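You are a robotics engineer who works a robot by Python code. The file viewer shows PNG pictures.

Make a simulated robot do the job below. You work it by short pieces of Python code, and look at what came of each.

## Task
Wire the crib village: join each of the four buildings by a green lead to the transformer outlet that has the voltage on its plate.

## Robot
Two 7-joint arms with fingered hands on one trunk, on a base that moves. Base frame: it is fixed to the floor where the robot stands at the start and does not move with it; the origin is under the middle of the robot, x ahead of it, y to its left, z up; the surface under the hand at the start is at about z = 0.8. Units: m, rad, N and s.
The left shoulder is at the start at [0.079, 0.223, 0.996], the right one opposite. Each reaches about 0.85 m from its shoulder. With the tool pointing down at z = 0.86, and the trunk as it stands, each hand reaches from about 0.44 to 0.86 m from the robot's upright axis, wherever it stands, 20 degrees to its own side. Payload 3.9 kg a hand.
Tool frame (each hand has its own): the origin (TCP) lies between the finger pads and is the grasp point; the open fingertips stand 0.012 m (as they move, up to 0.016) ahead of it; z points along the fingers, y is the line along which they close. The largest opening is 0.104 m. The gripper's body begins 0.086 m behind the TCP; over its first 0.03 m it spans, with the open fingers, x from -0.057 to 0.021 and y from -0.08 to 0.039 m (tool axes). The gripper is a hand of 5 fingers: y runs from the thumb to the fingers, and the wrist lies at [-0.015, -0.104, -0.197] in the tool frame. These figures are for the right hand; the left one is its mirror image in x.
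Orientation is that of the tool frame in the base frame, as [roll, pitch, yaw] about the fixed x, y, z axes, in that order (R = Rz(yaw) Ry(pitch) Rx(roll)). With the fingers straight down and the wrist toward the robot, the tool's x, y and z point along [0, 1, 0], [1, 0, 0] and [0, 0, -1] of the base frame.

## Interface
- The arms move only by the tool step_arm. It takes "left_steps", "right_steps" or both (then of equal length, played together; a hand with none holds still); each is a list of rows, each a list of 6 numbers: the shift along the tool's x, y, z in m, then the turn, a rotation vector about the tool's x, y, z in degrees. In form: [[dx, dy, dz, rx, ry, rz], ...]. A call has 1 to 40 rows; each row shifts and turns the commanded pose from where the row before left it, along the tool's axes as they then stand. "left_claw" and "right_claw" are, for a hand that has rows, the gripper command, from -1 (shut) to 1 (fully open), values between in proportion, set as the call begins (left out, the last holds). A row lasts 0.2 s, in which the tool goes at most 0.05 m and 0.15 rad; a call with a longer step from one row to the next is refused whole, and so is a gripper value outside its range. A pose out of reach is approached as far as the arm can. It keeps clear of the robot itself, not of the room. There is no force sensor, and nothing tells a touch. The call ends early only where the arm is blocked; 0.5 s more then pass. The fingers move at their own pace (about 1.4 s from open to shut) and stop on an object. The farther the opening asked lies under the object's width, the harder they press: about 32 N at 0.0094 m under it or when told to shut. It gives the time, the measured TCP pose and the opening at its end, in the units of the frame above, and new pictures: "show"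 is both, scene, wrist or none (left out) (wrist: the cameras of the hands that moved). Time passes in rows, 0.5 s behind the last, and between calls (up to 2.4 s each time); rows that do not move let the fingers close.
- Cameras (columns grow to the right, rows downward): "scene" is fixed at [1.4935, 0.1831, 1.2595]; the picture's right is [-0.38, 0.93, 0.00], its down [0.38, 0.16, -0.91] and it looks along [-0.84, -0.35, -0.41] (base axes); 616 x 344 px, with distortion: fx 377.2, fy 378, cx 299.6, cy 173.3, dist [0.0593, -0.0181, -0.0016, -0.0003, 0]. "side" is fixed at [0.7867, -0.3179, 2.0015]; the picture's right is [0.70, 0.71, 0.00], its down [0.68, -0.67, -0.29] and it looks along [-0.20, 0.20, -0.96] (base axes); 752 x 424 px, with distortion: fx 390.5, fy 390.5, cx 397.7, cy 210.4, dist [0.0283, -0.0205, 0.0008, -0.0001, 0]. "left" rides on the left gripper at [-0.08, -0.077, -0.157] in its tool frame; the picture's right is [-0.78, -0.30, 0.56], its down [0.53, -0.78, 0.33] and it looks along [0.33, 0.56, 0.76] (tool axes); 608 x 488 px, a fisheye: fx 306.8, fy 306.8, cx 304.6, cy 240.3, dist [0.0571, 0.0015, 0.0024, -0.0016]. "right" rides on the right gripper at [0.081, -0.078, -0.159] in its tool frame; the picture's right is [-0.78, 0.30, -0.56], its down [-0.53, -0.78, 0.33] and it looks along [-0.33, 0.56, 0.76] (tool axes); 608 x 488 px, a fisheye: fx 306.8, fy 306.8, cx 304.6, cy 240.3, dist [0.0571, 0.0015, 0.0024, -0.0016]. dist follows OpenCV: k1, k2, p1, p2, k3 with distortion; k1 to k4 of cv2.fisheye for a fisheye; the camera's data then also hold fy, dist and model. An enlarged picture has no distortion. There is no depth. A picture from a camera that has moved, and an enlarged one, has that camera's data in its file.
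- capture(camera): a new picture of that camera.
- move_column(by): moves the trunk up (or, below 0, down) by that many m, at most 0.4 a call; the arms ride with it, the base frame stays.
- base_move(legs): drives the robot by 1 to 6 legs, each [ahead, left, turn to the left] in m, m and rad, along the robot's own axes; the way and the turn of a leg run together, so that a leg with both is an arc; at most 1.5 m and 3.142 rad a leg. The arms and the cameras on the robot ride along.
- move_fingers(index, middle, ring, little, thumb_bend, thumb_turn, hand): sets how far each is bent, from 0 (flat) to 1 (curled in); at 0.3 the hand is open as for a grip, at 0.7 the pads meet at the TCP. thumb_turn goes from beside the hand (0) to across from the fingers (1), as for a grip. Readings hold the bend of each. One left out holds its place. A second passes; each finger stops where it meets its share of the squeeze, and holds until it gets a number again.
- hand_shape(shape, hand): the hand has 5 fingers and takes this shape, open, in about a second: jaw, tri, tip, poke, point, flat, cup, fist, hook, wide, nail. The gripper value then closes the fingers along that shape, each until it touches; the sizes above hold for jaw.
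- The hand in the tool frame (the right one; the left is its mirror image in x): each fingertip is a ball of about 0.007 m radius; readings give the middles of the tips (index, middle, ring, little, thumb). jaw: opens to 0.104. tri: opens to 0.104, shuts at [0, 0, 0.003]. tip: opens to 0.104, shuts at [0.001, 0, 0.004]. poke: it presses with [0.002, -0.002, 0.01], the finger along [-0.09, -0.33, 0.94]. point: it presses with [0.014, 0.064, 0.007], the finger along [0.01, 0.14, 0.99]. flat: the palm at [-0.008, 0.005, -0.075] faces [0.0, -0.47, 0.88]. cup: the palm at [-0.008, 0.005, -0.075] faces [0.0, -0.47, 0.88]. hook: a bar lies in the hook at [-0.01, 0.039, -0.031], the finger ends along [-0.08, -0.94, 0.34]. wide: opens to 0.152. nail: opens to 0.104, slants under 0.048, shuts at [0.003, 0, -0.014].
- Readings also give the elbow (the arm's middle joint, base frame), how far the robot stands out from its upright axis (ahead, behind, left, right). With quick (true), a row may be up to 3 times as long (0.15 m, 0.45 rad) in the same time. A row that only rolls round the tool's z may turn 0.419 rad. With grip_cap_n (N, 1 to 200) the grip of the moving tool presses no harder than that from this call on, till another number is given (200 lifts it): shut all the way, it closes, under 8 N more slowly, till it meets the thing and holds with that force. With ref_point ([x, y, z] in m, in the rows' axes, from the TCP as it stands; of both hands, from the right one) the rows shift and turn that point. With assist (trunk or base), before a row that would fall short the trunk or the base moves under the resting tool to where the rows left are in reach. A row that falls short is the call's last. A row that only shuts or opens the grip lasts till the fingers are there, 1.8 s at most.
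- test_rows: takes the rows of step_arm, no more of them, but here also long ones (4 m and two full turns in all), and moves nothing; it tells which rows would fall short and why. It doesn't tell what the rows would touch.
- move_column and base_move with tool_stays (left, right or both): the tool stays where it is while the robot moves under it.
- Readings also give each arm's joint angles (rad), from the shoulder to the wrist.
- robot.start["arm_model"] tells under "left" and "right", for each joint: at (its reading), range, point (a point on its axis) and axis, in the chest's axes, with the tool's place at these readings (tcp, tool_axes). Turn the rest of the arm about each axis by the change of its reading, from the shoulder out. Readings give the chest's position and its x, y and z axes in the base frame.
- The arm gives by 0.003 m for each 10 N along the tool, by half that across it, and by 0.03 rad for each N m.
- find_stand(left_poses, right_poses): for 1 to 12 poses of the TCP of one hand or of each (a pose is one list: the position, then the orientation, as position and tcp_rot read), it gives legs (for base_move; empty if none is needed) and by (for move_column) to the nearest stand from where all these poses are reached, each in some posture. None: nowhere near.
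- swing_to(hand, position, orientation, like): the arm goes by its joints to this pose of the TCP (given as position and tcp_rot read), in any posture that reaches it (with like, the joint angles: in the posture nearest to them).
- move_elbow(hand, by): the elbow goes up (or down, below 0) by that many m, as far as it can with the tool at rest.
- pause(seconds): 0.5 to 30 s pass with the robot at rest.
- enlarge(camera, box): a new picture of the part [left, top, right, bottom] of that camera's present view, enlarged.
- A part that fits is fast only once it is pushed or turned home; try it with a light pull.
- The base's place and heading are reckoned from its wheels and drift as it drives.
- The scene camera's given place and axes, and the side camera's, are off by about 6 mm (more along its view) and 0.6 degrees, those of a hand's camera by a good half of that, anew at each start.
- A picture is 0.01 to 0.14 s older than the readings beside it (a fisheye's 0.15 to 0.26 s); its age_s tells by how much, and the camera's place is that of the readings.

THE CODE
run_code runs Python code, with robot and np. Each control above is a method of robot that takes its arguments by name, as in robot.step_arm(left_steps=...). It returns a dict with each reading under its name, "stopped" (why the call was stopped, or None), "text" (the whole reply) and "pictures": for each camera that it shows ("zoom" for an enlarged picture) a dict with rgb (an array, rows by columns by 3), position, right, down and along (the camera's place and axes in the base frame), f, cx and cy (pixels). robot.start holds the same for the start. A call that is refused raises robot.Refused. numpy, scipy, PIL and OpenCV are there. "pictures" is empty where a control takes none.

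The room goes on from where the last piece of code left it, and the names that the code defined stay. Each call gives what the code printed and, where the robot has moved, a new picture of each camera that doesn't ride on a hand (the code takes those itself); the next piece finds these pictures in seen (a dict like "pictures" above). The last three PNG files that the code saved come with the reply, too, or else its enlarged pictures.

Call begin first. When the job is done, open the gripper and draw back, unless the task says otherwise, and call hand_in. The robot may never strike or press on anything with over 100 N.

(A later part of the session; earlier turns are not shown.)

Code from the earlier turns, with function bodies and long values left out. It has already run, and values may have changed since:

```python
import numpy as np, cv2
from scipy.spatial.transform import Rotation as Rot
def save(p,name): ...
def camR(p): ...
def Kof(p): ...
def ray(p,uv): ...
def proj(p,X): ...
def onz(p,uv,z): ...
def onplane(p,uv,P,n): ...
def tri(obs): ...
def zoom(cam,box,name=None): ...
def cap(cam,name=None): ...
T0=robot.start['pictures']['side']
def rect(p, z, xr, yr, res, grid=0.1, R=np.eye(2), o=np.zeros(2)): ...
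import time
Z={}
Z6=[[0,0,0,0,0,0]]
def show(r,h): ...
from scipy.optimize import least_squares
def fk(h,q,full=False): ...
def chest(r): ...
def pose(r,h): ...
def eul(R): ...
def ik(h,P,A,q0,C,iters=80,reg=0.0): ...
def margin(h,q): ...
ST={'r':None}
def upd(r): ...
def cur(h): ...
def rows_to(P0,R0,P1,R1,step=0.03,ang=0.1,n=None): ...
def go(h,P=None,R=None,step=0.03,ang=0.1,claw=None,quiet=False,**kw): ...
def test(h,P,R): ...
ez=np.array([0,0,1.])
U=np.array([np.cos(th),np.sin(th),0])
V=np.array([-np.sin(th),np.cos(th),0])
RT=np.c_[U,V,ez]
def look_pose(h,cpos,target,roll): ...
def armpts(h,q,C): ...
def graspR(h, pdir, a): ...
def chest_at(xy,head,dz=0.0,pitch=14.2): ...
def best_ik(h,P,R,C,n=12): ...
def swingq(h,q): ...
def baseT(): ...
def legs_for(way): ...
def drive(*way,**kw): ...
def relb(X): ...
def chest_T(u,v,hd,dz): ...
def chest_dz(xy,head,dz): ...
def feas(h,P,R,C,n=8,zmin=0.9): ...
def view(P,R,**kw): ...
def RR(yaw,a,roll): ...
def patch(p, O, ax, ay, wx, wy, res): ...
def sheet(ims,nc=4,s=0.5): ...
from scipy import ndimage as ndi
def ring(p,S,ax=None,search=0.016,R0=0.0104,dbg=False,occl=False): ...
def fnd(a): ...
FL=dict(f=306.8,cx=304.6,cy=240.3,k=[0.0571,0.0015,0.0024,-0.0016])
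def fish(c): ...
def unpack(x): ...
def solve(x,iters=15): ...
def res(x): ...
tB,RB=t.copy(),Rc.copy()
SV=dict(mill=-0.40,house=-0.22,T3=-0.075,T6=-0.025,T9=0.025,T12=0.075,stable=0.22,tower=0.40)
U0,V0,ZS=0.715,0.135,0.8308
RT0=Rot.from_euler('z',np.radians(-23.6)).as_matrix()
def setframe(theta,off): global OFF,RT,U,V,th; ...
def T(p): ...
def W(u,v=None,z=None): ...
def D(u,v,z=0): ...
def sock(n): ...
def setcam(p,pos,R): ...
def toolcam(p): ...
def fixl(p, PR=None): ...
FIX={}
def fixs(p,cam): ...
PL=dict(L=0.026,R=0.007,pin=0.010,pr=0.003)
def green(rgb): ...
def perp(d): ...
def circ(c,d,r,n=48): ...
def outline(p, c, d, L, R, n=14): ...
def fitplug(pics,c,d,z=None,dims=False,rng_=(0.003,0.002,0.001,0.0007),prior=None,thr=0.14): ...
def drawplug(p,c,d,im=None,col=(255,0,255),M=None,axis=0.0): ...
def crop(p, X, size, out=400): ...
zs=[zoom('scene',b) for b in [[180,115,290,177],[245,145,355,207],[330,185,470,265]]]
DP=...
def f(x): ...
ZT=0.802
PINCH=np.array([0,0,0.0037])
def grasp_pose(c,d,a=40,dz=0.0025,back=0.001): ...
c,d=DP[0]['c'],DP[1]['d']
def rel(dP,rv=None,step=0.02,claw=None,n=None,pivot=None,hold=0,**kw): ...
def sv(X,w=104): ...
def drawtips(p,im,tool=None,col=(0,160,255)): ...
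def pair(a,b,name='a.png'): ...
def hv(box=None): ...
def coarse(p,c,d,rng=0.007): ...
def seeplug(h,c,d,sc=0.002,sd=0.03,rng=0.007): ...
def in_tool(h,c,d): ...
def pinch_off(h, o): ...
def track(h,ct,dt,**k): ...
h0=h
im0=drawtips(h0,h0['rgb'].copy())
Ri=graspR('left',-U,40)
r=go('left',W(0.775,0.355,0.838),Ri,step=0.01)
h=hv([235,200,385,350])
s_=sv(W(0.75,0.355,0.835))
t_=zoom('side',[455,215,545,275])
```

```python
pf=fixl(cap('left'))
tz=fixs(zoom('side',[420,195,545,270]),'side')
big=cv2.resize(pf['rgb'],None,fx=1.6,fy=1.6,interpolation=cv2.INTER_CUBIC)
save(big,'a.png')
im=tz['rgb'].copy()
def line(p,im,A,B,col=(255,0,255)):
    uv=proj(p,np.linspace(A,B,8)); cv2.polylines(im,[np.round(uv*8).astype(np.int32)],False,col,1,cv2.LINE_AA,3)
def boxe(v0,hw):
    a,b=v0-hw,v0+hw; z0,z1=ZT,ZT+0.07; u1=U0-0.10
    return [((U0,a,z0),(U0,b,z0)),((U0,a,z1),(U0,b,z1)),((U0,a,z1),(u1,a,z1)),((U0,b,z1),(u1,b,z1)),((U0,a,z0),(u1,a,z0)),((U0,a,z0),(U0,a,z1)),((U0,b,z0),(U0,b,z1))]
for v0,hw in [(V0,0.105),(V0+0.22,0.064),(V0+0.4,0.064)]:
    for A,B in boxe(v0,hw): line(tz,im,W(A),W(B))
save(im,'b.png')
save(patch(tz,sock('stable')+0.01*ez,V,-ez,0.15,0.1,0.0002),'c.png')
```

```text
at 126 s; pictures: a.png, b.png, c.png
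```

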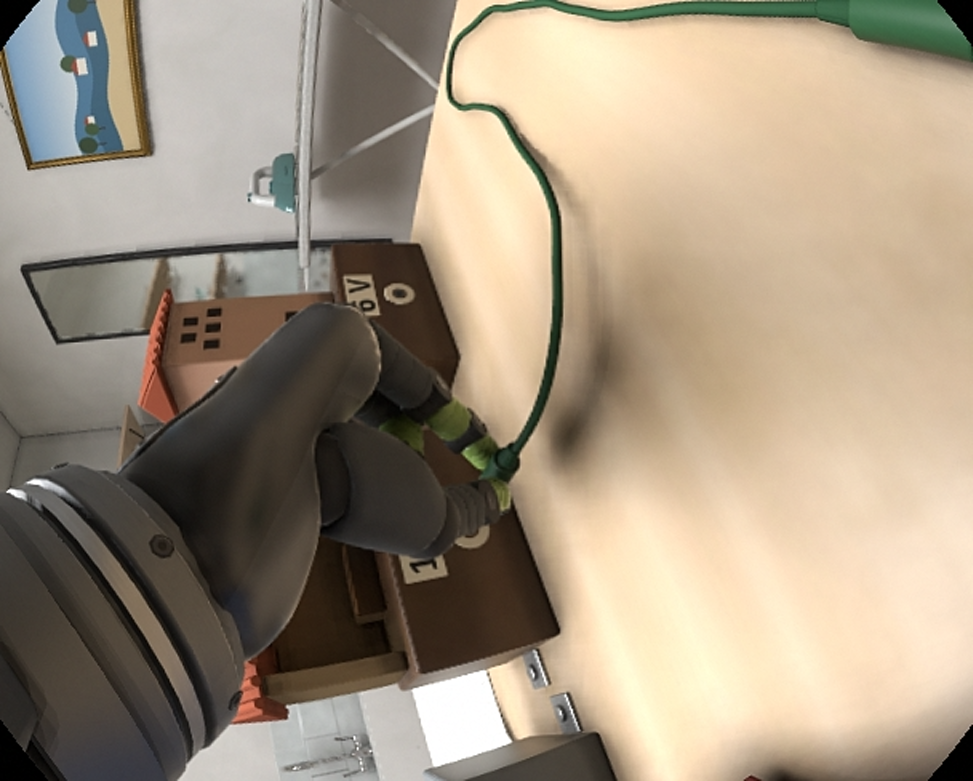

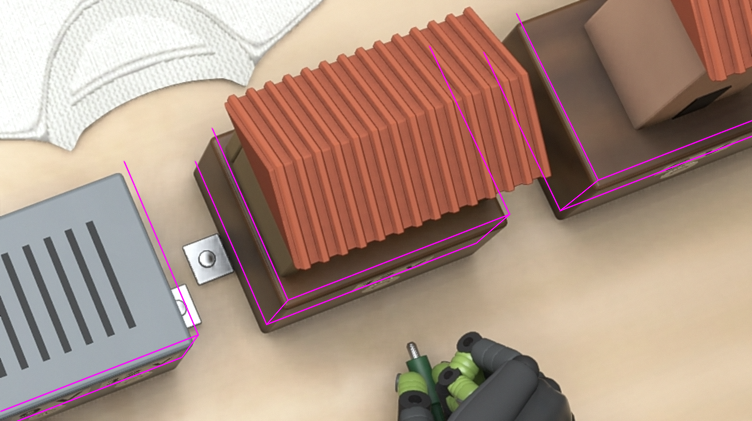

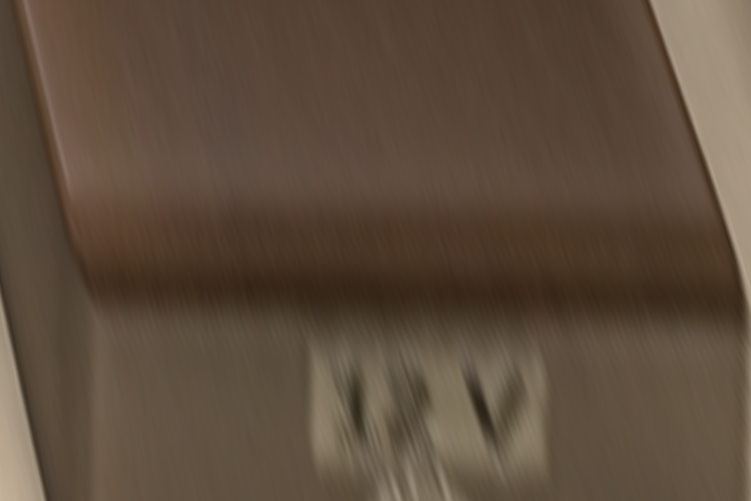

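```python
def grid(im,wx,wy,res,step=0.01):
    im=im.copy(); cy,cx=im.shape[0]//2,im.shape[1]//2
    for k in range(-20,21):
        x=int(round(cx+k*step/res)); y=int(round(cy+k*step/res))
        cv2.line(im,(x,0),(x,8 if k else 20),(255,0,0),1); cv2.line(im,(0,y),(8 if k else 20,y),(255,0,0),1)
    return im
qs=[fixs(z,'scene') for z in zs]
A=patch(qs[1],W(U0,V0,ZS+0.008),V,-ez,0.24,0.09,0.0002)
B=patch(qs[2],W(U0,V0+0.22,ZS+0.008),V,-ez,0.15,0.09,0.0002)
save(grid(A,0,0,0.0002),'a.png'); save(grid(B,0,0,0.0002),'b.png')
def prof(im,axis,a,b,res):
    g=cv2.cvtColor(im,cv2.COLOR_RGB2GRAY).astype(float); n=g.shape
    if axis==0: pr=g[int(n[0]//2-b/res):int(n[0]//2-a/res)].mean(0); c0=n[1]//2; sg=1
    else: pr=g[:,int(n[1]//2+a/res):int(n[1]//2+b/res)].mean(1); c0=n[0]//2; sg=-1
    d=ndi.gaussian_filter1d(pr,1.5,order=1); ad=abs(d); out=[]
    for i in range(1,len(d)-1):
        if ad[i]>ad[i-1] and ad[i]>=ad[i+1] and ad[i]>3:
            o=0.5*(ad[i-1]-ad[i+1])/(ad[i-1]-2*ad[i]+ad[i+1]); out.append((round(sg*(i+o-c0)*res*1000,2),round(d[i])))
    return out
print('T plate v',prof(A,0,0.009,0.0105,0.0002)); print('T z (+8)',prof(A,1,0.0935,0.096,0.0002))
print('B plate v',prof(B,0,0.009,0.0105,0.0002)); print('B z (+8)',prof(B,1,0.019,0.022,0.0002)); print('B low',prof(B,0,-0.03,-0.025,0.0002))
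```

```text
T plate v [(np.float64(-102.85), 14), (np.float64(-101.8), -8), (np.float64(-97.13), 10), (np.float64(-52.9), -12), (np.float64(-47.13), 14), (np.float64(-3.0), -11), (np.float64(3.04), 12), (np.float64(47.13), -15), (np.float64(52.96), 14), (np.float64(96.95), -14)]
T z (+8) [(np.float64(37.27), -4), (np.float64(35.81), -9), (np.float64(34.28), -6), (np.float64(30.46), 17), (np.float64(26.27), -4), (np.float64(9.28), -18), (np.float64(-32.28), -9)]
B plate v [(np.float64(-63.28), 11), (np.float64(-62.36), -7), (np.float64(-22.05), 19), (np.float64(22.02), -19)]
B z (+8) [(np.float64(35.92), -7), (np.float64(30.46), 21), (np.float64(10.28), 3), (np.float64(9.26), -22), (np.float64(-36.42), 9), (np.float64(-39.19), 4)]
B low [(np.float64(-64.58), 3), (np.float64(-63.2), -25)]
at 126 s; pictures: a.png, b.png
```

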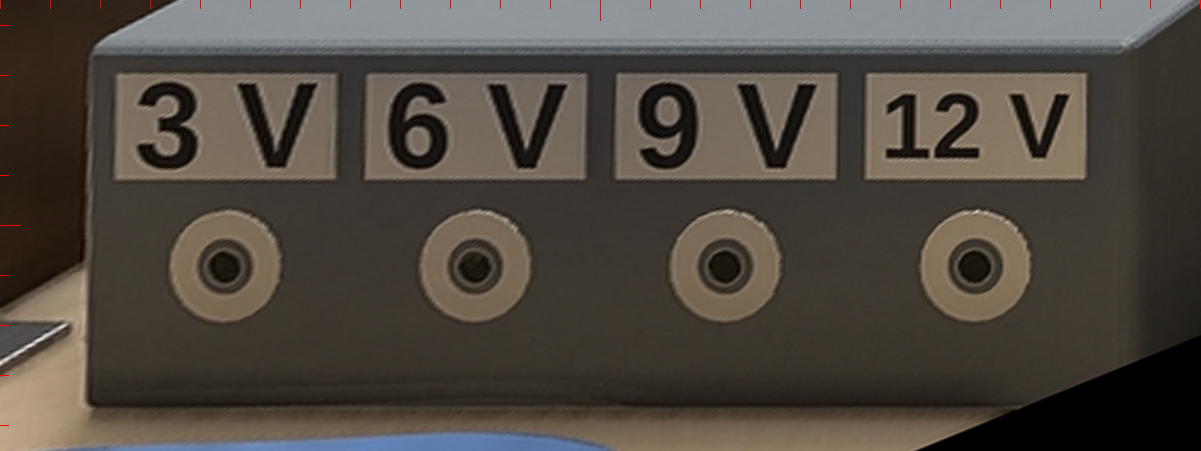

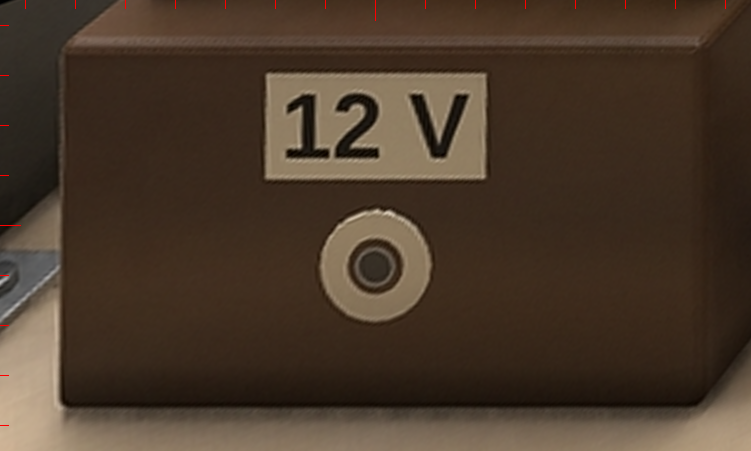

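```python
src16=r'''
def wall_model(ns):
    P=[];Tn=[];N=[];K=[]
    for n in ns:
        v0=V0+SV[n]
        for a in np.linspace(0,2*np.pi,24,endpoint=False):
            P.append((U0,v0+0.011*np.cos(a),ZS+0.011*np.sin(a))); N.append((0,np.cos(a),np.sin(a))); K.append(0)
        for s in (1,-1):
            for z in np.linspace(0.019,0.0368,7): P.append((U0,v0+s*0.022,ZS+z)); N.append((0,s,0)); K.append(0)
        for v in np.linspace(-0.02,0.02,11):
            P.append((U0,v0+v,ZS+0.0173)); N.append((0,0,-1)); K.append(0)
            P.append((U0,v0+v,ZS+0.0385)); N.append((0,0,1)); K.append(0)
        for v in np.linspace(-1,1,12)*(0.022 if n[0]=='T' else 0.058):
            P.append((U0-0.0003,v0+v,ZS-0.0282)); N.append((0,0,1)); K.append(1)
    P=W(np.array(P)); N=np.array(N,float)@RT.T
    return P,N,np.cross(N,U),np.array(K)
HPOLY=np.array([(0,295),(72,288),(140,228),(198,185),(228,188),(262,222),(300,262),(326,290),(324,325),(302,335),(275,353),(205,342),(160,425),(135,488),(0,488)],float)
def hand_ok(p,X):
    q=dict(p); q.update(f=306.8,fy=306.8,cx=304.6,cy=240.3,model='fisheye',dist=FL['k']); uv=proj(q,X).reshape(-1,2)
    return np.array([cv2.pointPolygonTest(HPOLY.astype(np.float32),(float(a),float(b)),False)<0 and np.hypot(a-304,b-240)<340 for a,b in uv])
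def register(pics,ns=None,rngs=(0.004,0.002,0.001),sp=0.002,sr=0.002,hand=True,dbg=None):
    # pics share one camera pose; returns shift, rotation (about camera) and stats
    P,N,Tn,K=wall_model(list(SV) if ns is None else ns); p0=pics[0]; x=np.zeros(6)
    ok0=hand_ok(p0,P) if hand else np.ones(len(P),bool)
    G=[cv2.GaussianBlur(cv2.cvtColor(p['rgb'],cv2.COLOR_RGB2GRAY).astype(np.float32),(0,0),0.6) for p in pics]
    def cam(p,x): return setcam(p,p['position']+x[:3],Rot.from_rotvec(x[3:]).as_matrix()@camR(p))
    for rg in rngs:
        M=[]
        for p,g in zip(pics,G):
            q=cam(p,x); uv=proj(q,P); front=(P-q['position'])@q['along']>0.03
            t2=proj(q,P+Tn*1e-4)-uv; n2=np.c_[t2[:,1],-t2[:,0]]/np.linalg.norm(t2,axis=1)[:,None]
            sc=((proj(q,P+N*1e-4)-uv)*n2).sum(1)/1e-4; n2*=np.sign(sc)[:,None]; sc=abs(sc)
            ok=ok0&front&(uv[:,0]>4)&(uv[:,0]<g.shape[1]-5)&(uv[:,1]>4)&(uv[:,1]<g.shape[0]-5)&(sc>450)
            idx=[];tg=[];sg=[]
            for i in np.where(ok)[0]:
                w=max(1.5,rg*sc[i]); ts=np.arange(-w-3,w+3.01,0.25); S=uv[i]+ts[:,None]*n2[i]
                pr=ndi.map_coordinates(g,[S[:,1],S[:,0]],order=1,mode='nearest')
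                d=-ndi.gaussian_filter1d(pr,3,order=1,mode='nearest')*4; d[abs(ts)>w]=-1e3
                k=d.argmax(); hi=pr[max(0,k-8)]; lo=pr[min(len(pr)-1,k+8)]
                if abs(ts[k])>w-0.3 or d[k]<5 or hi<1.3*lo: continue
                o=0.5*(d[k-1]-d[k+1])/(d[k-1]-2*d[k]+d[k+1])
                idx.append(i); tg.append(uv[i]+(ts[k]+o*0.25)*n2[i]); sg.append(max(0.25,sc[i]*0.0001)*(3 if K[i] else 1))
            M.append((np.array(idx,int),np.array(tg).reshape(-1,2),n2[idx],np.array(sg)))
        def f(x):
            return np.concatenate([((proj(cam(p,x),P[m[0]]).reshape(-1,2)-m[1])*m[2]).sum(1)/m[3] for p,m in zip(pics,M) if len(m[0])]+[np.zeros(0)])
        k_=max(1,rg/0.0007)
        def ff(x):
            r=f(x); return np.r_[np.sign(r)*k_*np.sqrt(2*np.log1p((r/k_)**2/2))*0.6,x[:3]/sp,x[3:]/sr]
        s=least_squares(ff,x,x_scale=0.001); x=s.x
    r=f(x); sd=np.sqrt(np.diag(np.linalg.inv(s.jac.T@s.jac)))
    out=[]
    for p in pics:
        q=cam(p,x)
        if 'tool' in p:
            Rt=camR(q)@RB.T; Rt=Rot.from_matrix(Rt).as_matrix(); q['tool']=(q['position']-Rt@tB,Rt); q['read']=p.get('read',p['tool'])
        out.append(q)
    info='reg shift %s rot %s n %s inl %d med %.2f'%((x[:3]@RT*1000).round(1),np.degrees(x[3:]@RT).round(2),[len(m[0]) for m in M],(abs(r)<2).sum(),np.median(abs(r)) if len(r) else -1)
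    if dbg is not None:
        for q,m in zip(out,M):
            im=q['rgb'].copy()
            for a in m[1]: cv2.circle(im,tuple(np.round(a).astype(int)),1,(255,255,0),-1)
            for a in proj(q,P[m[0]]).reshape(-1,2): cv2.circle(im,tuple(np.round(a).astype(int)),0,(255,0,0),-1)
            dbg.append(im)
    return out,x,info
'''
open('util.py','a').write(src16); exec(src16)
# top camera: photometric match of each socket front
TEX={}
for n in SV:
    q=max(qs,key=lambda q:min(*(proj(q,sock(n))),*(np.array([616,346])-proj(q,sock(n)+0.0*ez))))
    TEX[n]=cv2.cvtColor(patch(q,sock(n)+0.008*ez,V,-ez,0.06,0.08,0.0002),cv2.COLOR_RGB2GRAY).astype(np.float32)
tzs=[zoom('side',b) for b in [[250,275,375,345],[355,225,480,295],[445,185,570,255]]]
def top_match(z,n):
    q=fixs(z,'side'); uv=proj(q,sock(n)); ss=3
    gx,gy=np.meshgrid(np.arange(-70*ss,70*ss)/ss+uv[0],np.arange(-45*ss,45*ss)/ss+uv[1])
    X=T(onplane(q,np.c_[gx.ravel(),gy.ravel()],sock(n),U)); mx=((X[:,1]-V0-SV[n])/0.0002+TEX[n].shape[1]//2).reshape(gx.shape); my=(-(X[:,2]-ZS-0.008)/0.0002+TEX[n].shape[0]//2).reshape(gx.shape)
    t=cv2.GaussianBlur(cv2.remap(TEX[n],mx.astype(np.float32),my.astype(np.float32),cv2.INTER_LINEAR,borderMode=cv2.BORDER_REPLICATE),(0,0),0.6*ss)
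    m=((abs(X[:,1]-V0-SV[n])<0.0248)&(X[:,2]>ZS-0.02)&(X[:,2]<ZS+0.04)).reshape(gx.shape)
    g=cv2.cvtColor(q['rgb'],cv2.COLOR_RGB2GRAY).astype(np.float32); tt=t[m]-t[m].mean(); tt/=np.linalg.norm(tt); px,py=gx[m][::3],gy[m][::3]; tt=tt[::3]
    def sc(s):
        a=ndi.map_coordinates(g,[py+s[1],px+s[0]],order=1); a=a-a.mean(); return -(a@tt)/np.linalg.norm(a)/np.linalg.norm(tt)
    best=min(((sc((a,b)),a,b) for a in range(-14,15) for b in range(-14,15)))
    from scipy.optimize import minimize
    s=minimize(sc,best[1:],method='Nelder-Mead',options=dict(initial_simplex=np.array(best[1:])+np.array([[0,0],[.5,0],[0,.5]])))
    return uv+s.x,s.x,-s.fun
tob=[]
for n in SV:
    for z in tzs:
        uv=proj(fixs(z,'side'),sock(n))
        if 70<uv[0]<680 and 40<uv[1]<380:
            a,s_x,sc_=top_match(z,n); print(n,s_x,round(sc_,2)); tob.append((z,T(sock(n)),a,sc_))
dbg=[]; hz=hv([215,270,365,420]); (pf2,hz2),x_,info=register([pf,hz],dbg=dbg); print(info); pair(*dbg)
```

```text
mill [-9.1949 10.9214] 0.88
house [-6.8028 11.2022] 0.88
T3 [-5.0923 11.8198] 0.76
T6 [-4.4997 11.9236] 0.74
T9 [-4.0148 12.1249] 0.75
T12 [-3.6143 12.284 ] 0.73
stable [-2.1359 12.5767] 0.79
tower [-0.6693 13.2314] 0.85
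reg shift [-0.3  1.   1.2] rot [-0.09  0.    0.  ] n [86, 15] inl 97 med 0.50
at 126 s; pictures: a.png
```

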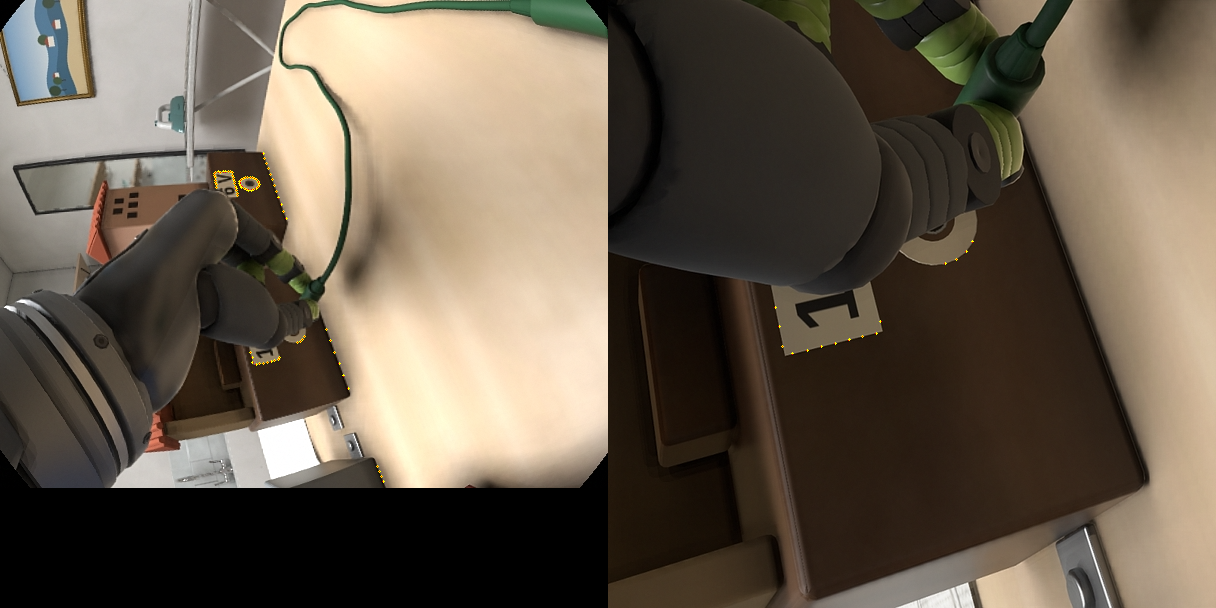

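```python
pos0,R0_=RT0.T@T0['position'],RT0.T@Rot.from_matrix(camR(T0)).as_matrix()
def f(x):
    r=[(proj(setcam(z,pos0+x[:3],Rot.from_rotvec(x[3:]).as_matrix()@R0_),X)-uv)/0.3 for (z,X,uv,_) in tob]
    return np.r_[np.concatenate(r),x[:3]/0.008,x[3:]/0.01]
s=least_squares(f,np.zeros(6),x_scale=0.01); print(s.x[:3]*1000,np.degrees(s.x[3:]),(s.fun*0.3).round(2))
FIX['side']=(pos0+s.x[:3],Rot.from_rotvec(s.x[3:]).as_matrix()@R0_)
src17=r'''
def tv(X,w=125):
    q=fixs(T0,'side'); uv=proj(q,X); h=w*424/752
    l=np.clip(uv[0]-w/2,0,752-w); t=np.clip(uv[1]-h/2,0,424-h)
    return fixs(zoom('side',[l,t,l+w,t+h]),'side')
def look3(X,dbg=None):
    pf=fixl(cap('left')); h=hv([245,240,350,345])
    (pf,h),x,info=register([pf,h],dbg=dbg); print(info)
    return h,sv(X),tv(X)
def show3(pics,c,d,name='a.png',size=0.08,out=420,S=None,M=None):
    ims=[];raw=[]
    for k,p in enumerate(pics):
        q=crop(p,c+d*0.008,size,out); raw.append(q['rgb']); im=drawplug(q,c,d,axis=0.05)
        if S is not None:
            for r_ in (0.003,0.011): cv2.polylines(im,[np.round(proj(q,circ(S,U,r_))*8).astype(np.int32)],True,(0,255,255),1,cv2.LINE_AA,3)
        if M is not None and len(M[k][1]):
            for a in proj(q,p['position']+ray(p,M[k][1]).reshape(-1,3)).reshape(-1,2): cv2.circle(im,tuple(np.round(a).astype(int)),1,(255,255,0),-1)
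        ims.append(im)
    save(np.vstack([np.hstack(ims),np.hstack(raw)]),name)
def report(c,d,S):
    tip=c+d*(PL['L']/2+PL['pin']); e=(tip-S)@RT*1000; dd=d@RT
    print('tip rel socket (u,v,z) mm',e.round(2),' yaw %.1f pitch %.1f'%(np.degrees(np.arctan2(-dd[1],-dd[0])),np.degrees(np.arcsin(dd[2])))); return e
'''
open('util.py','a').write(src17); exec(src17)
S=sock('stable')
pics=look3(W(0.755,0.355,0.833)); Pt,Rt=pics[0]['tool']
c0=Pt+Rt@PINCH-0.004*ez-U*0.001; d0=-U
c1,sc_=coarse(pics[0],c0,d0,0.003); print((c1-c0)@RT*1000,sc_)
o=fitplug(pics,c0,d0,rng_=(0.002,0.0015,0.001,0.0007),thr=0.1,prior=lambda cc,dd:np.r_[(cc-c0)/0.003,(dd-d0)/0.1])
print(o['n'],o['med'],o['sd']); report(o['c'],o['d'],S); print('in tool',in_tool(pics[0],o['c'],o['d']))
show3(pics,o['c'],o['d'],S=S,M=o['M'])
```

```text
[-1.7976  2.1742 -3.7645] [0.1353 0.1435 0.1952] [ 0.03 -0.   -0.01  0.16 -0.02 -0.08 -0.06 -0.03 -0.02 -0.08  0.09 -0.09 -0.02  0.08  0.01  0.05 -0.07  0.08 -0.14  0.07  0.08  0.1 ]
reg shift [-0.5  1.   1. ] rot [-0.07  0.   -0.03] n [86, 4] inl 86 med 0.49
[ 2.019   1.6939 -2.647 ] 0.4499465525150299
[15, 3, 15] 0.3417803633976506 [0.0963 0.0966 0.1132 0.0121 0.0108 0.01   0.0099]
tip rel socket (u,v,z) mm [32.97  1.71 -0.29]  yaw -3.5 pitch 0.7
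in tool (array([-0.0016, -0.0016,  0.0081]), array([0.7735, 0.0561, 0.6314]))
at 126 s; pictures: a.png
```

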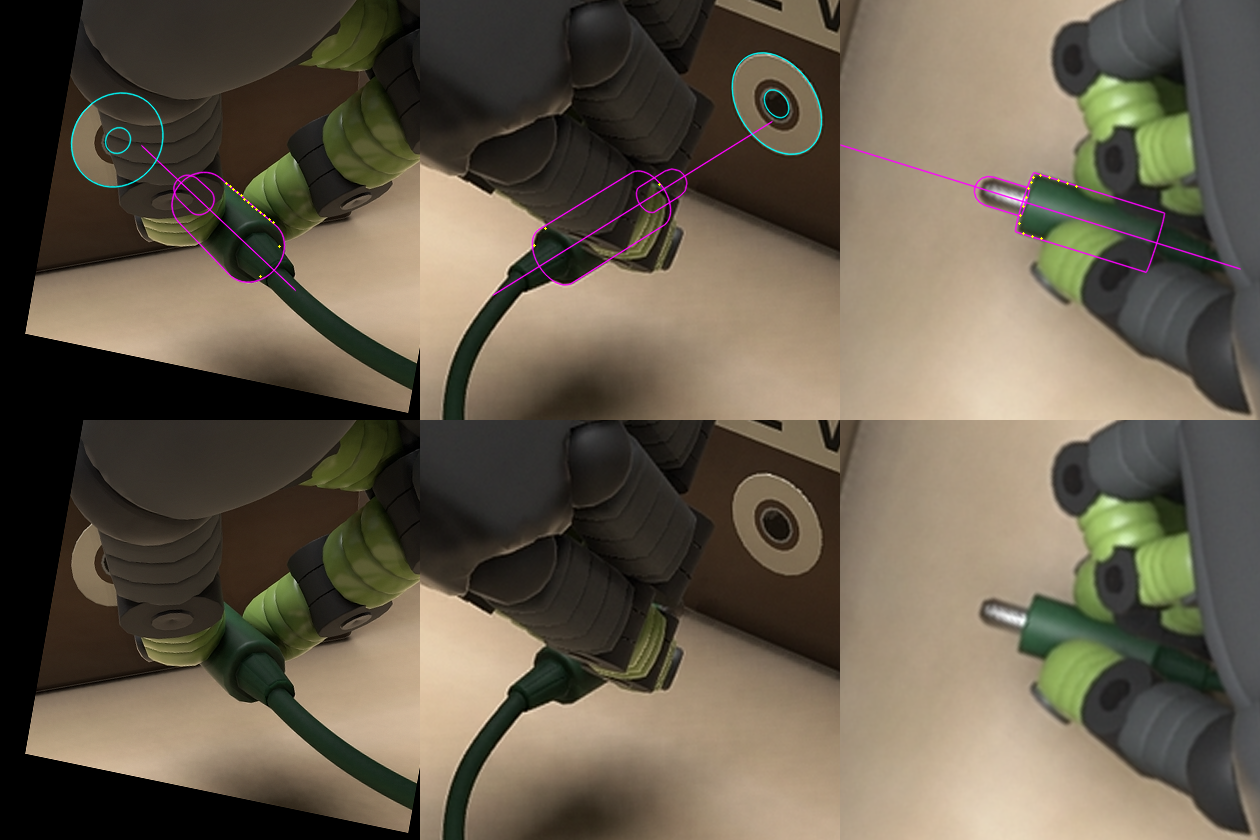

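```python
q=fixs(Z['s2'],'scene'); ims=[]
for o_ in DP:
    o2=fitplug([q],o_['c'],o_['d'],z=0.808,rng_=(0.001,0.0007),thr=0.08)
    w=q['position']-o2['c']; e2=np.cross(o2['d'],w); e2/=np.linalg.norm(e2); e2*=-np.sign(e2[2])
    im=patch(q,o2['c'],o2['d'],e2,0.07,0.02,0.00006); ims.append(grid(im,0,0,0.00006,0.002))
w=pics[2]['position']-o['c']; e2=np.cross(o['d'],w); e2/=np.linalg.norm(e2)
ims.append(grid(patch(pics[2],o['c'],o['d'],e2,0.07,0.02,0.00006),0,0,0.00006,0.002))
save(np.vstack(ims),'a.png')
```

```text
at 126 s; pictures: a.png
```

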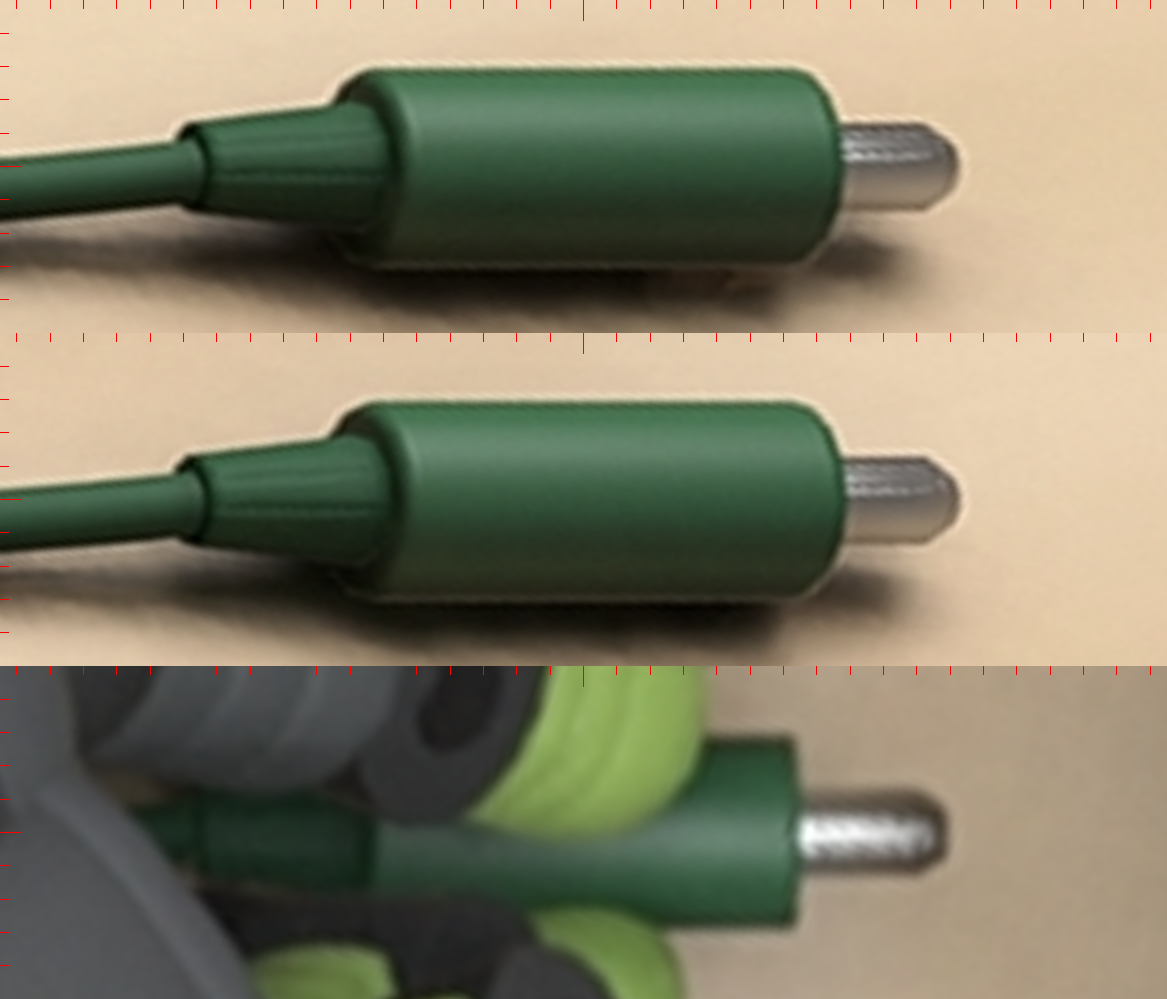

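```python
src18=r'''
PL.update(pin=0.009,pr=0.0026,R=0.0059)
PARTS=[((-0.0123,0.0059),(0.0123,0.0059)),((-0.023,0.0026),(-0.013,0.004)),((0.013,0.0026),(0.0205,0.0026))]
def sil(p,c,d):
    o=np.array(p['position']); w=o-c; wa=w@d; wp=w-d*wa; dist=np.linalg.norm(wp); e1=wp/dist; e2=np.cross(d,e1)
    P=[];Tn=[];N=[];K=[]
    for k,((s0,r0),(s1,r1)) in enumerate(PARTS):
        m=(r1-r0)/(s1-s0); ca=np.clip((r0+m*(wa-s0))/dist,-1,1); al=np.arccos(ca)
        for sg in (1,-1):
            nn=ca*e1+sg*np.sin(al)*e2
            for f_ in np.linspace(0.08,0.92,[14,5,4][k]):
                P.append(c+(s0+f_*(s1-s0))*d+(r0+f_*(r1-r0))*nn); Tn.append(d+m*nn); N.append(nn); K.append(k)
    for s,r_,k,n in [(0.0128,0.0057,0,8),(-0.0128,0.0057,0,8),(0.0219,0.0015,2,3)]:
        sg=np.sign(s); near=sg*wa>abs(s)
        for t in np.linspace(-1,1,n)*(1.15 if k==0 else 0.6):
            nn=(-1 if near else 1)*np.cos(t)*e1+np.sin(t)*e2
            P.append(c+s*d+r_*nn); Tn.append(np.cross(d,nn)); N.append(nn*0.3+sg*d); K.append(k)
    return np.array(P),np.array(Tn),np.array(N),np.array(K)
def hulls(p,c,d):
    return [cv2.convexHull(proj(p,np.r_[circ(c+d*a[0],d,a[1],24),circ(c+d*b[0],d,b[1],24)]).astype(np.float32)) for a,b in PARTS]
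def fit2(pics,c,d,prior=None,rng_=(0.0015,0.001,0.0006),z=None):
    c=np.array(c,float); d=np.array(d,float); d/=np.linalg.norm(d)
    A=[cv2.GaussianBlur(p['rgb'].astype(np.float32),(0,0),0.7) for p in pics]
    for rg in rng_:
        M=[]
        for p,a in zip(pics,A):
            P,Tn,N,K=sil(p,c,d); uv=proj(p,P); H=hulls(p,c,d)
            sc=np.linalg.norm(proj(p,c+np.array(p['right'])*0.001)-proj(p,c))/0.001
            t2=proj(p,P+Tn*1e-4)-uv; n2=np.c_[t2[:,1],-t2[:,0]]/np.linalg.norm(t2,axis=1)[:,None]
            cen=np.array([h[:,0].mean(0) for h in H]); n2*=np.sign(((uv-cen[K])*n2).sum(1))[:,None]
            idx=[];tg=[]
            w=max(rg*sc,1.5); mg=max(2.0,0.0008*sc); ts=np.arange(-w-2*mg,w+2*mg,0.25)
            for i in range(len(P)):
                if any(cv2.pointPolygonTest(H[k],tuple(map(float,uv[i])),True)>-0.0006*sc for k in range(3) if k!=K[i]): continue
                if not(3<uv[i,0]<a.shape[1]-4 and 3<uv[i,1]<a.shape[0]-4): continue
                S=uv[i]+ts[:,None]*n2[i]
                col=np.stack([ndi.map_coordinates(a[...,k],[S[:,1],S[:,0]],order=1,mode='nearest') for k in range(3)],-1)
                gr=np.linalg.norm(ndi.gaussian_filter1d(col,2,axis=0,order=1,mode='nearest'),axis=1)*4
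                best=None; m=int(mg*4)
                for k in np.where((gr[1:-1]>gr[:-2])&(gr[1:-1]>=gr[2:])&(abs(ts[1:-1])<w)&(gr[1:-1]>3))[0]+1:
                    ci=col[k-m-m//2:k-m//2].mean(0); co=col[k+m//2:k+m+m//2].mean(0)
                    gi=min((ci[1]-ci[0])/(ci[1]+4),(ci[2]-0.62*ci[0])/(ci[1]+4)); go_=min((co[1]-co[0])/(co[1]+4),(co[2]-co[0])/(co[1]+4)+0.22)
                    if K[i]<2: ok=(gi>0.12 or (gi>0.01 and co[1]>1.4*ci[1]+10)) and go_<0.1 and (ci[2]>0.5*ci[1])
                    else: ok=(abs(ci[1]-ci[0])<0.25*ci[1]+3) and (co[1]>1.2*ci[1]+8) and co[0]>co[1] and co[1]>90
                    if ok:
                        s_=np.sqrt(gr[k])*np.exp(-0.5*(ts[k]/w)**2)
                        if best is None or s_>best[0]: best=(s_,ts[k]+0.125*(gr[k-1]-gr[k+1])/(gr[k-1]-2*gr[k]+gr[k+1]))
                if best: idx.append(i); tg.append(uv[i]+best[1]*n2[i])
            idx=np.array(idx,int); M.append((idx,np.array(tg).reshape(-1,2),n2[idx],sc))
        a_,b_=perp(d)
        def un(x):
            dd=d+x[3]*a_+x[4]*b_; return c+x[:3]*1e-3,dd/np.linalg.norm(dd)
        def f(x):
            cc,dd=un(x)
            return np.concatenate([((proj(p,sil(p,cc,dd)[0][m[0]]).reshape(-1,2)-m[1])*m[2]).sum(1)/max(0.4,m[3]*0.00015) for p,m in zip(pics,M) if len(m[0])]+[np.zeros(0)])
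        k_=max(1,rg/0.0006)
        def ff(x):
            cc,dd=un(x); r=f(x); pr=[x[:3]*0.1,x[3:]*2]
            if z is not None: pr.append([(cc[2]-z)/0.0002,dd[2]/0.005])
            if prior is not None: pr.append(prior(cc,dd))
            return np.r_[np.sign(r)*k_*np.sqrt(2*np.log1p((r/k_)**2/2)),np.concatenate(pr)]
        s=least_squares(ff,np.zeros(5),x_scale=[1,1,1,0.05,0.05],max_nfev=25); r=f(s.x); c,d=un(s.x)
    sd=np.sqrt(np.diag(np.linalg.pinv(s.jac.T@s.jac)))
    return dict(c=c,d=d,n=[len(m[0]) for m in M],med=np.median(abs(r)) if len(r) else -1,sd=sd,M=M)
def drawplug(p,c,d,im=None,col=(255,0,255),M=None,axis=0.0):
    im=p['rgb'].copy() if im is None else im
    H=hulls(p,c,d); H[2]=cv2.convexHull(np.r_[H[2][:,0],proj(p,circ(c+d*0.022,d,0.0015,12)).astype(np.float32)])
    for h in H: cv2.polylines(im,[np.round(h[:,0]*8).astype(np.int32)],True,col,1,cv2.LINE_AA,3)
    if axis: cv2.polylines(im,[np.round(proj(p,np.array([c+d*0.022,c+d*axis]))*8).astype(np.int32)],False,col,1,cv2.LINE_AA,3)
    if M is not None:
        for q in M[1]: cv2.circle(im,tuple(np.round(q).astype(int)),1,(255,255,0),-1)
    return im
'''
open('util.py','a').write(src18); exec(src18)
t0=time.time()
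o=fit2(pics,o['c'],o['d'])
print(o['n'],o['med'],o['sd'],time.time()-t0); report(o['c'],o['d'],S); print('in tool',in_tool(pics[0],o['c'],o['d']))
show3(pics,o['c'],o['d'],S=S,M=o['M'],size=0.06)
```

```text
[22, 7, 28] 0.28705984244319577 [0.0704 0.0602 0.0783 0.0039 0.0054] 1.7082185745239258
tip rel socket (u,v,z) mm [34.16  1.75 -0.49]  yaw -3.6 pitch 0.4
in tool (array([-0.0018, -0.0015,  0.0081]), array([0.7705, 0.0585, 0.6347]))
at 126 s; pictures: a.png
```

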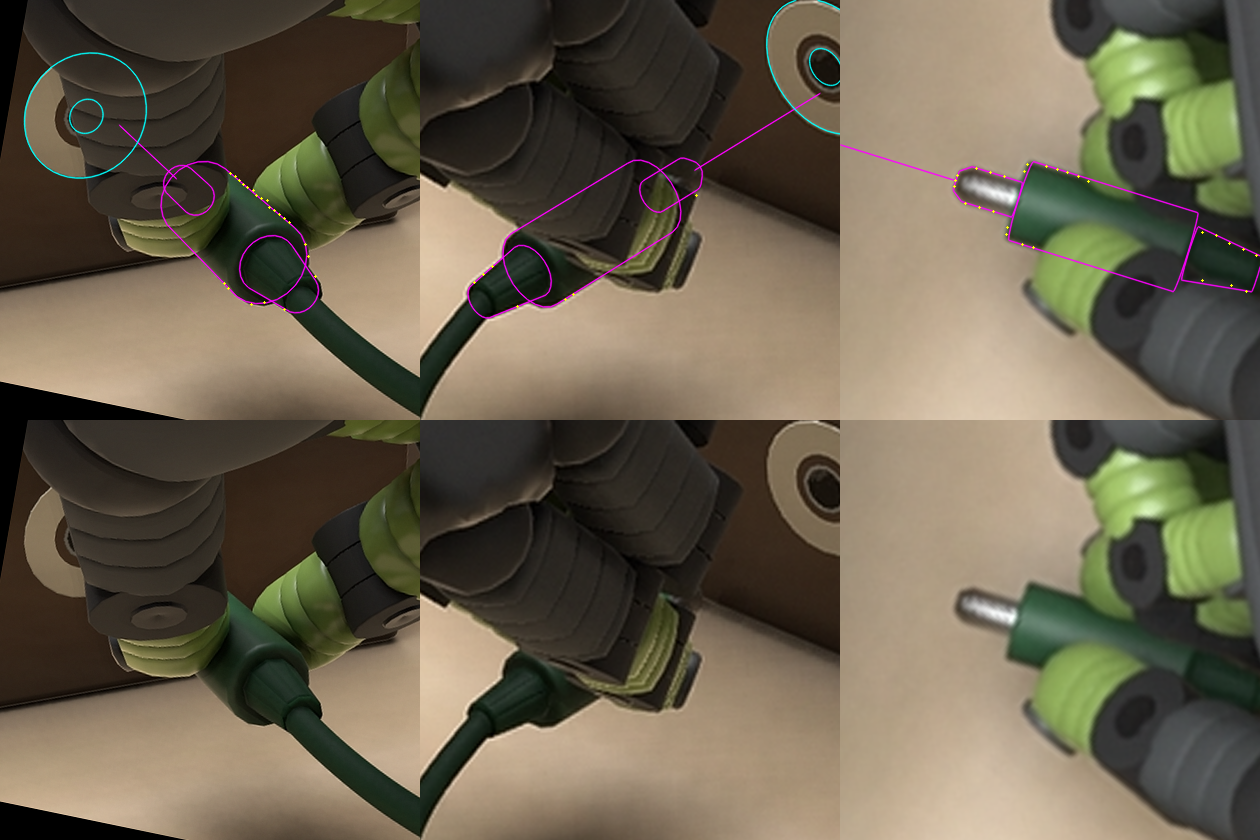

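```python
src19=r'''
HP={}
def measure(S,name='a.png',dbg=None,use=(0,1,2),rng_=(0.0015,0.001,0.0006)):
    pics=look3(S+U*0.02,dbg); Pt,Rt=pics[0]['tool']
    c0,d0=Pt+Rt@HP['c'],Rt@HP['d']
    pp=[pics[k] for k in use]
    o=fit2(pp,c0,d0,prior=lambda cc,dd:np.r_[(cc-c0)/0.002,(dd-d0)/0.08],rng_=rng_)
    ct,dt=in_tool(pics[0],o['c'],o['d'])
    print(' n',o['n'],'med %.2f'%o['med'],'slip mm',((o['c']-c0)@RT*1000).round(1),'turn %.1f'%np.degrees(np.arccos(min(1,o['d']@d0))),'in tool',(ct*1000).round(1),dt.round(3),'w',ST['r']['left_grip_width'])
    HP.update(c=ct,d=dt,o=o,pics=pics); o['e']=report(o['c'],o['d'],S)
    M=[o['M'][use.index(k)] if k in use else (0,[]) for k in range(3)]
    if name: show3(pics,o['c'],o['d'],name,S=S,M=M,size=0.06)
    return o
def align(o,S,gap,turn=True,step=0.008,off=(0,0)):
    tip=o['c']+o['d']*0.022; rv=np.cross(o['d'],-U) if turn else np.zeros(3)
    # pivot in reading coordinates
    P0,R0=cur('left'); piv=P0+R0@(HP['c']+HP['d']*0.022)
    return rel(S+U*gap+V*off[0]+ez*off[1]-tip,rv=rv,pivot=piv,step=step,hold=1)
'''
open('util.py','a').write(src19); exec(src19)
HP['c'],HP['d']=in_tool(pics[0],o['c'],o['d'])
align(o,S,0.010); o=measure(S,None)
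align(o,S,0.003); o=measure(S)
```

```text
reg shift [0.7 0.4 1.2] rot [-0.08  0.   -0.03] n [88, 3] inl 87 med 0.41
 n [20, 12, 26] med 0.48 slip mm [ 0.5  0.  -0.3] turn 1.5 in tool [-2.4 -1.5  8. ] [0.77  0.032 0.638] w 0.0002
tip rel socket (u,v,z) mm [10.84 -0.79 -1.01]  yaw 1.4 pitch 0.2
reg shift [-1.7  2.   0.2] rot [-0.15  0.01 -0.04] n [88, 9] inl 86 med 0.48
 n [16, 15, 16] med 0.39 slip mm [ 1.1 -0.5  0.5] turn 4.6 in tool [-3.  -2.1  6.9] [ 0.782 -0.046  0.622] w 0.0001
tip rel socket (u,v,z) mm [ 2.79 -1.06  0.36]  yaw 4.9 pitch 0.9
at 128 s; pictures: scene, side, a.png
```

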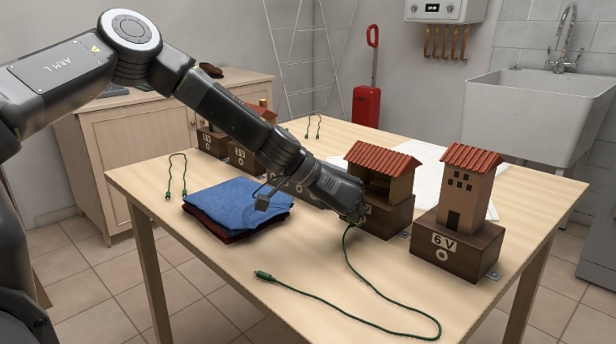

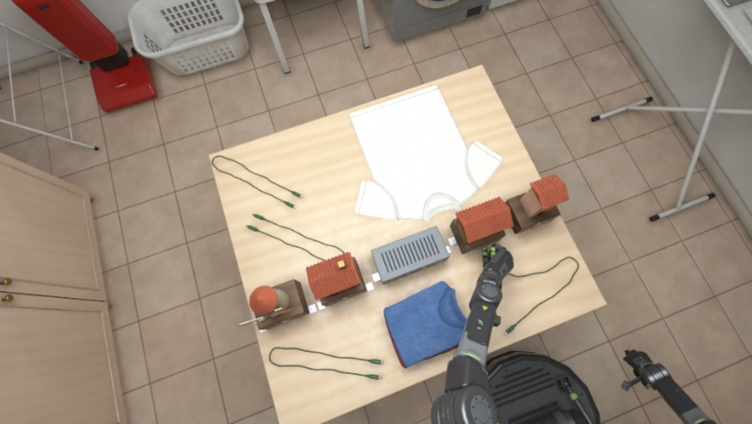

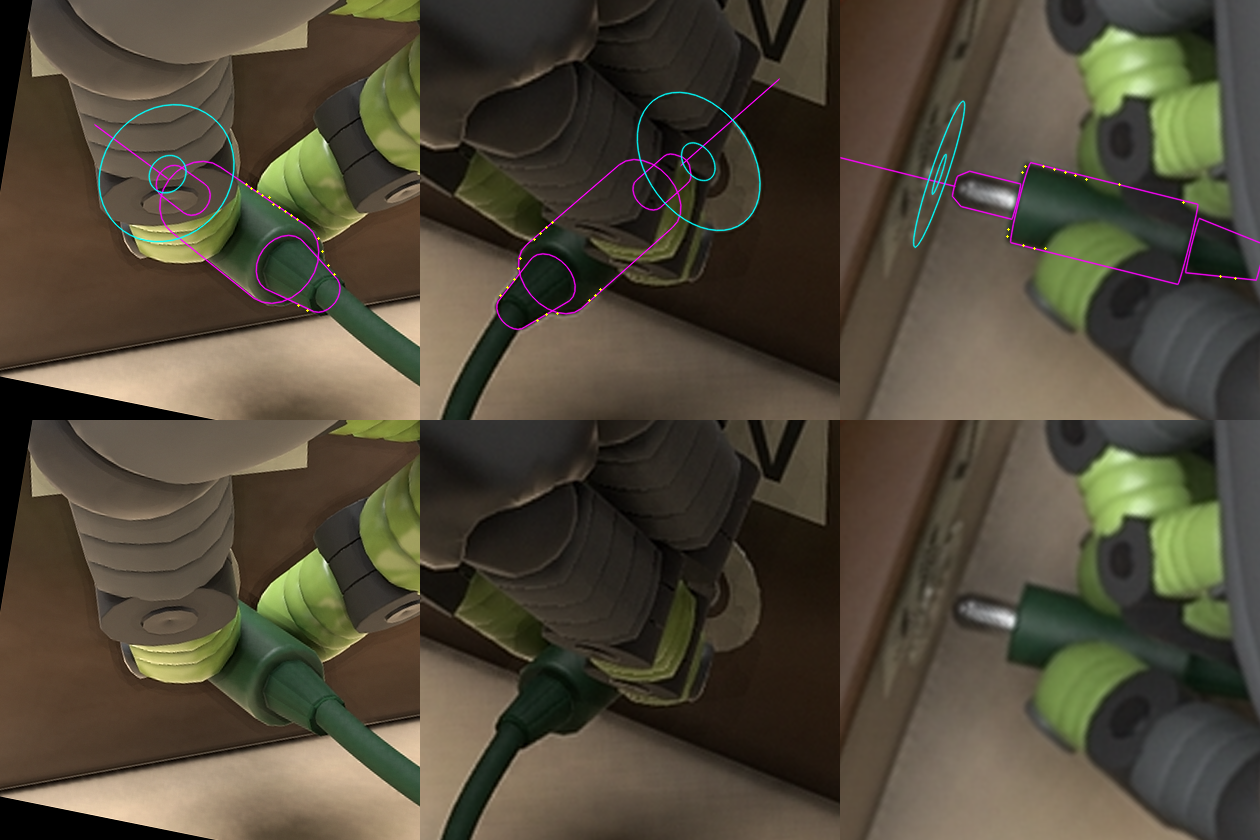

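```python
hA=pics[0]['rgb']; hB=HP['pics'][0]['rgb']
r=upd(robot.pause(seconds=2)); show(r,'left')
dbg=[]; o=measure(S,'b.png',dbg=dbg); hC=HP['pics'][0]['rgb']
save(np.hstack([x_[100:560,180:600] for x_ in (hA,hB,hC)]),'a.png'); pair(*dbg,'c.png')
```

```text
left tip w 0.0001 bend [0.64, 1.0, 1.0, 1.0, 0.69, 1.0]
[[-0.0015  0.0102  0.0051]
 [ 0.009  -0.0017 -0.0593]
 [ 0.0251 -0.0035 -0.0649]
 [ 0.037  -0.0068 -0.0697]
 [ 0.0005 -0.0089  0.0037]]
reg shift [-1.6  2.   0.8] rot [-0.11  0.02 -0.03] n [88, 7] inl 84 med 0.38
 n [17, 15, 16] med 0.77 slip mm [ 0.1  0.  -0.1] turn 1.3 in tool [-3.1 -2.   6.9] [ 0.785 -0.068  0.616] w 0.0001
tip rel socket (u,v,z) mm [ 3.11 -1.41  1.08]  yaw 6.2 pitch 1.4
at 130 s; pictures: scene, side, b.png, a.png, c.png
```

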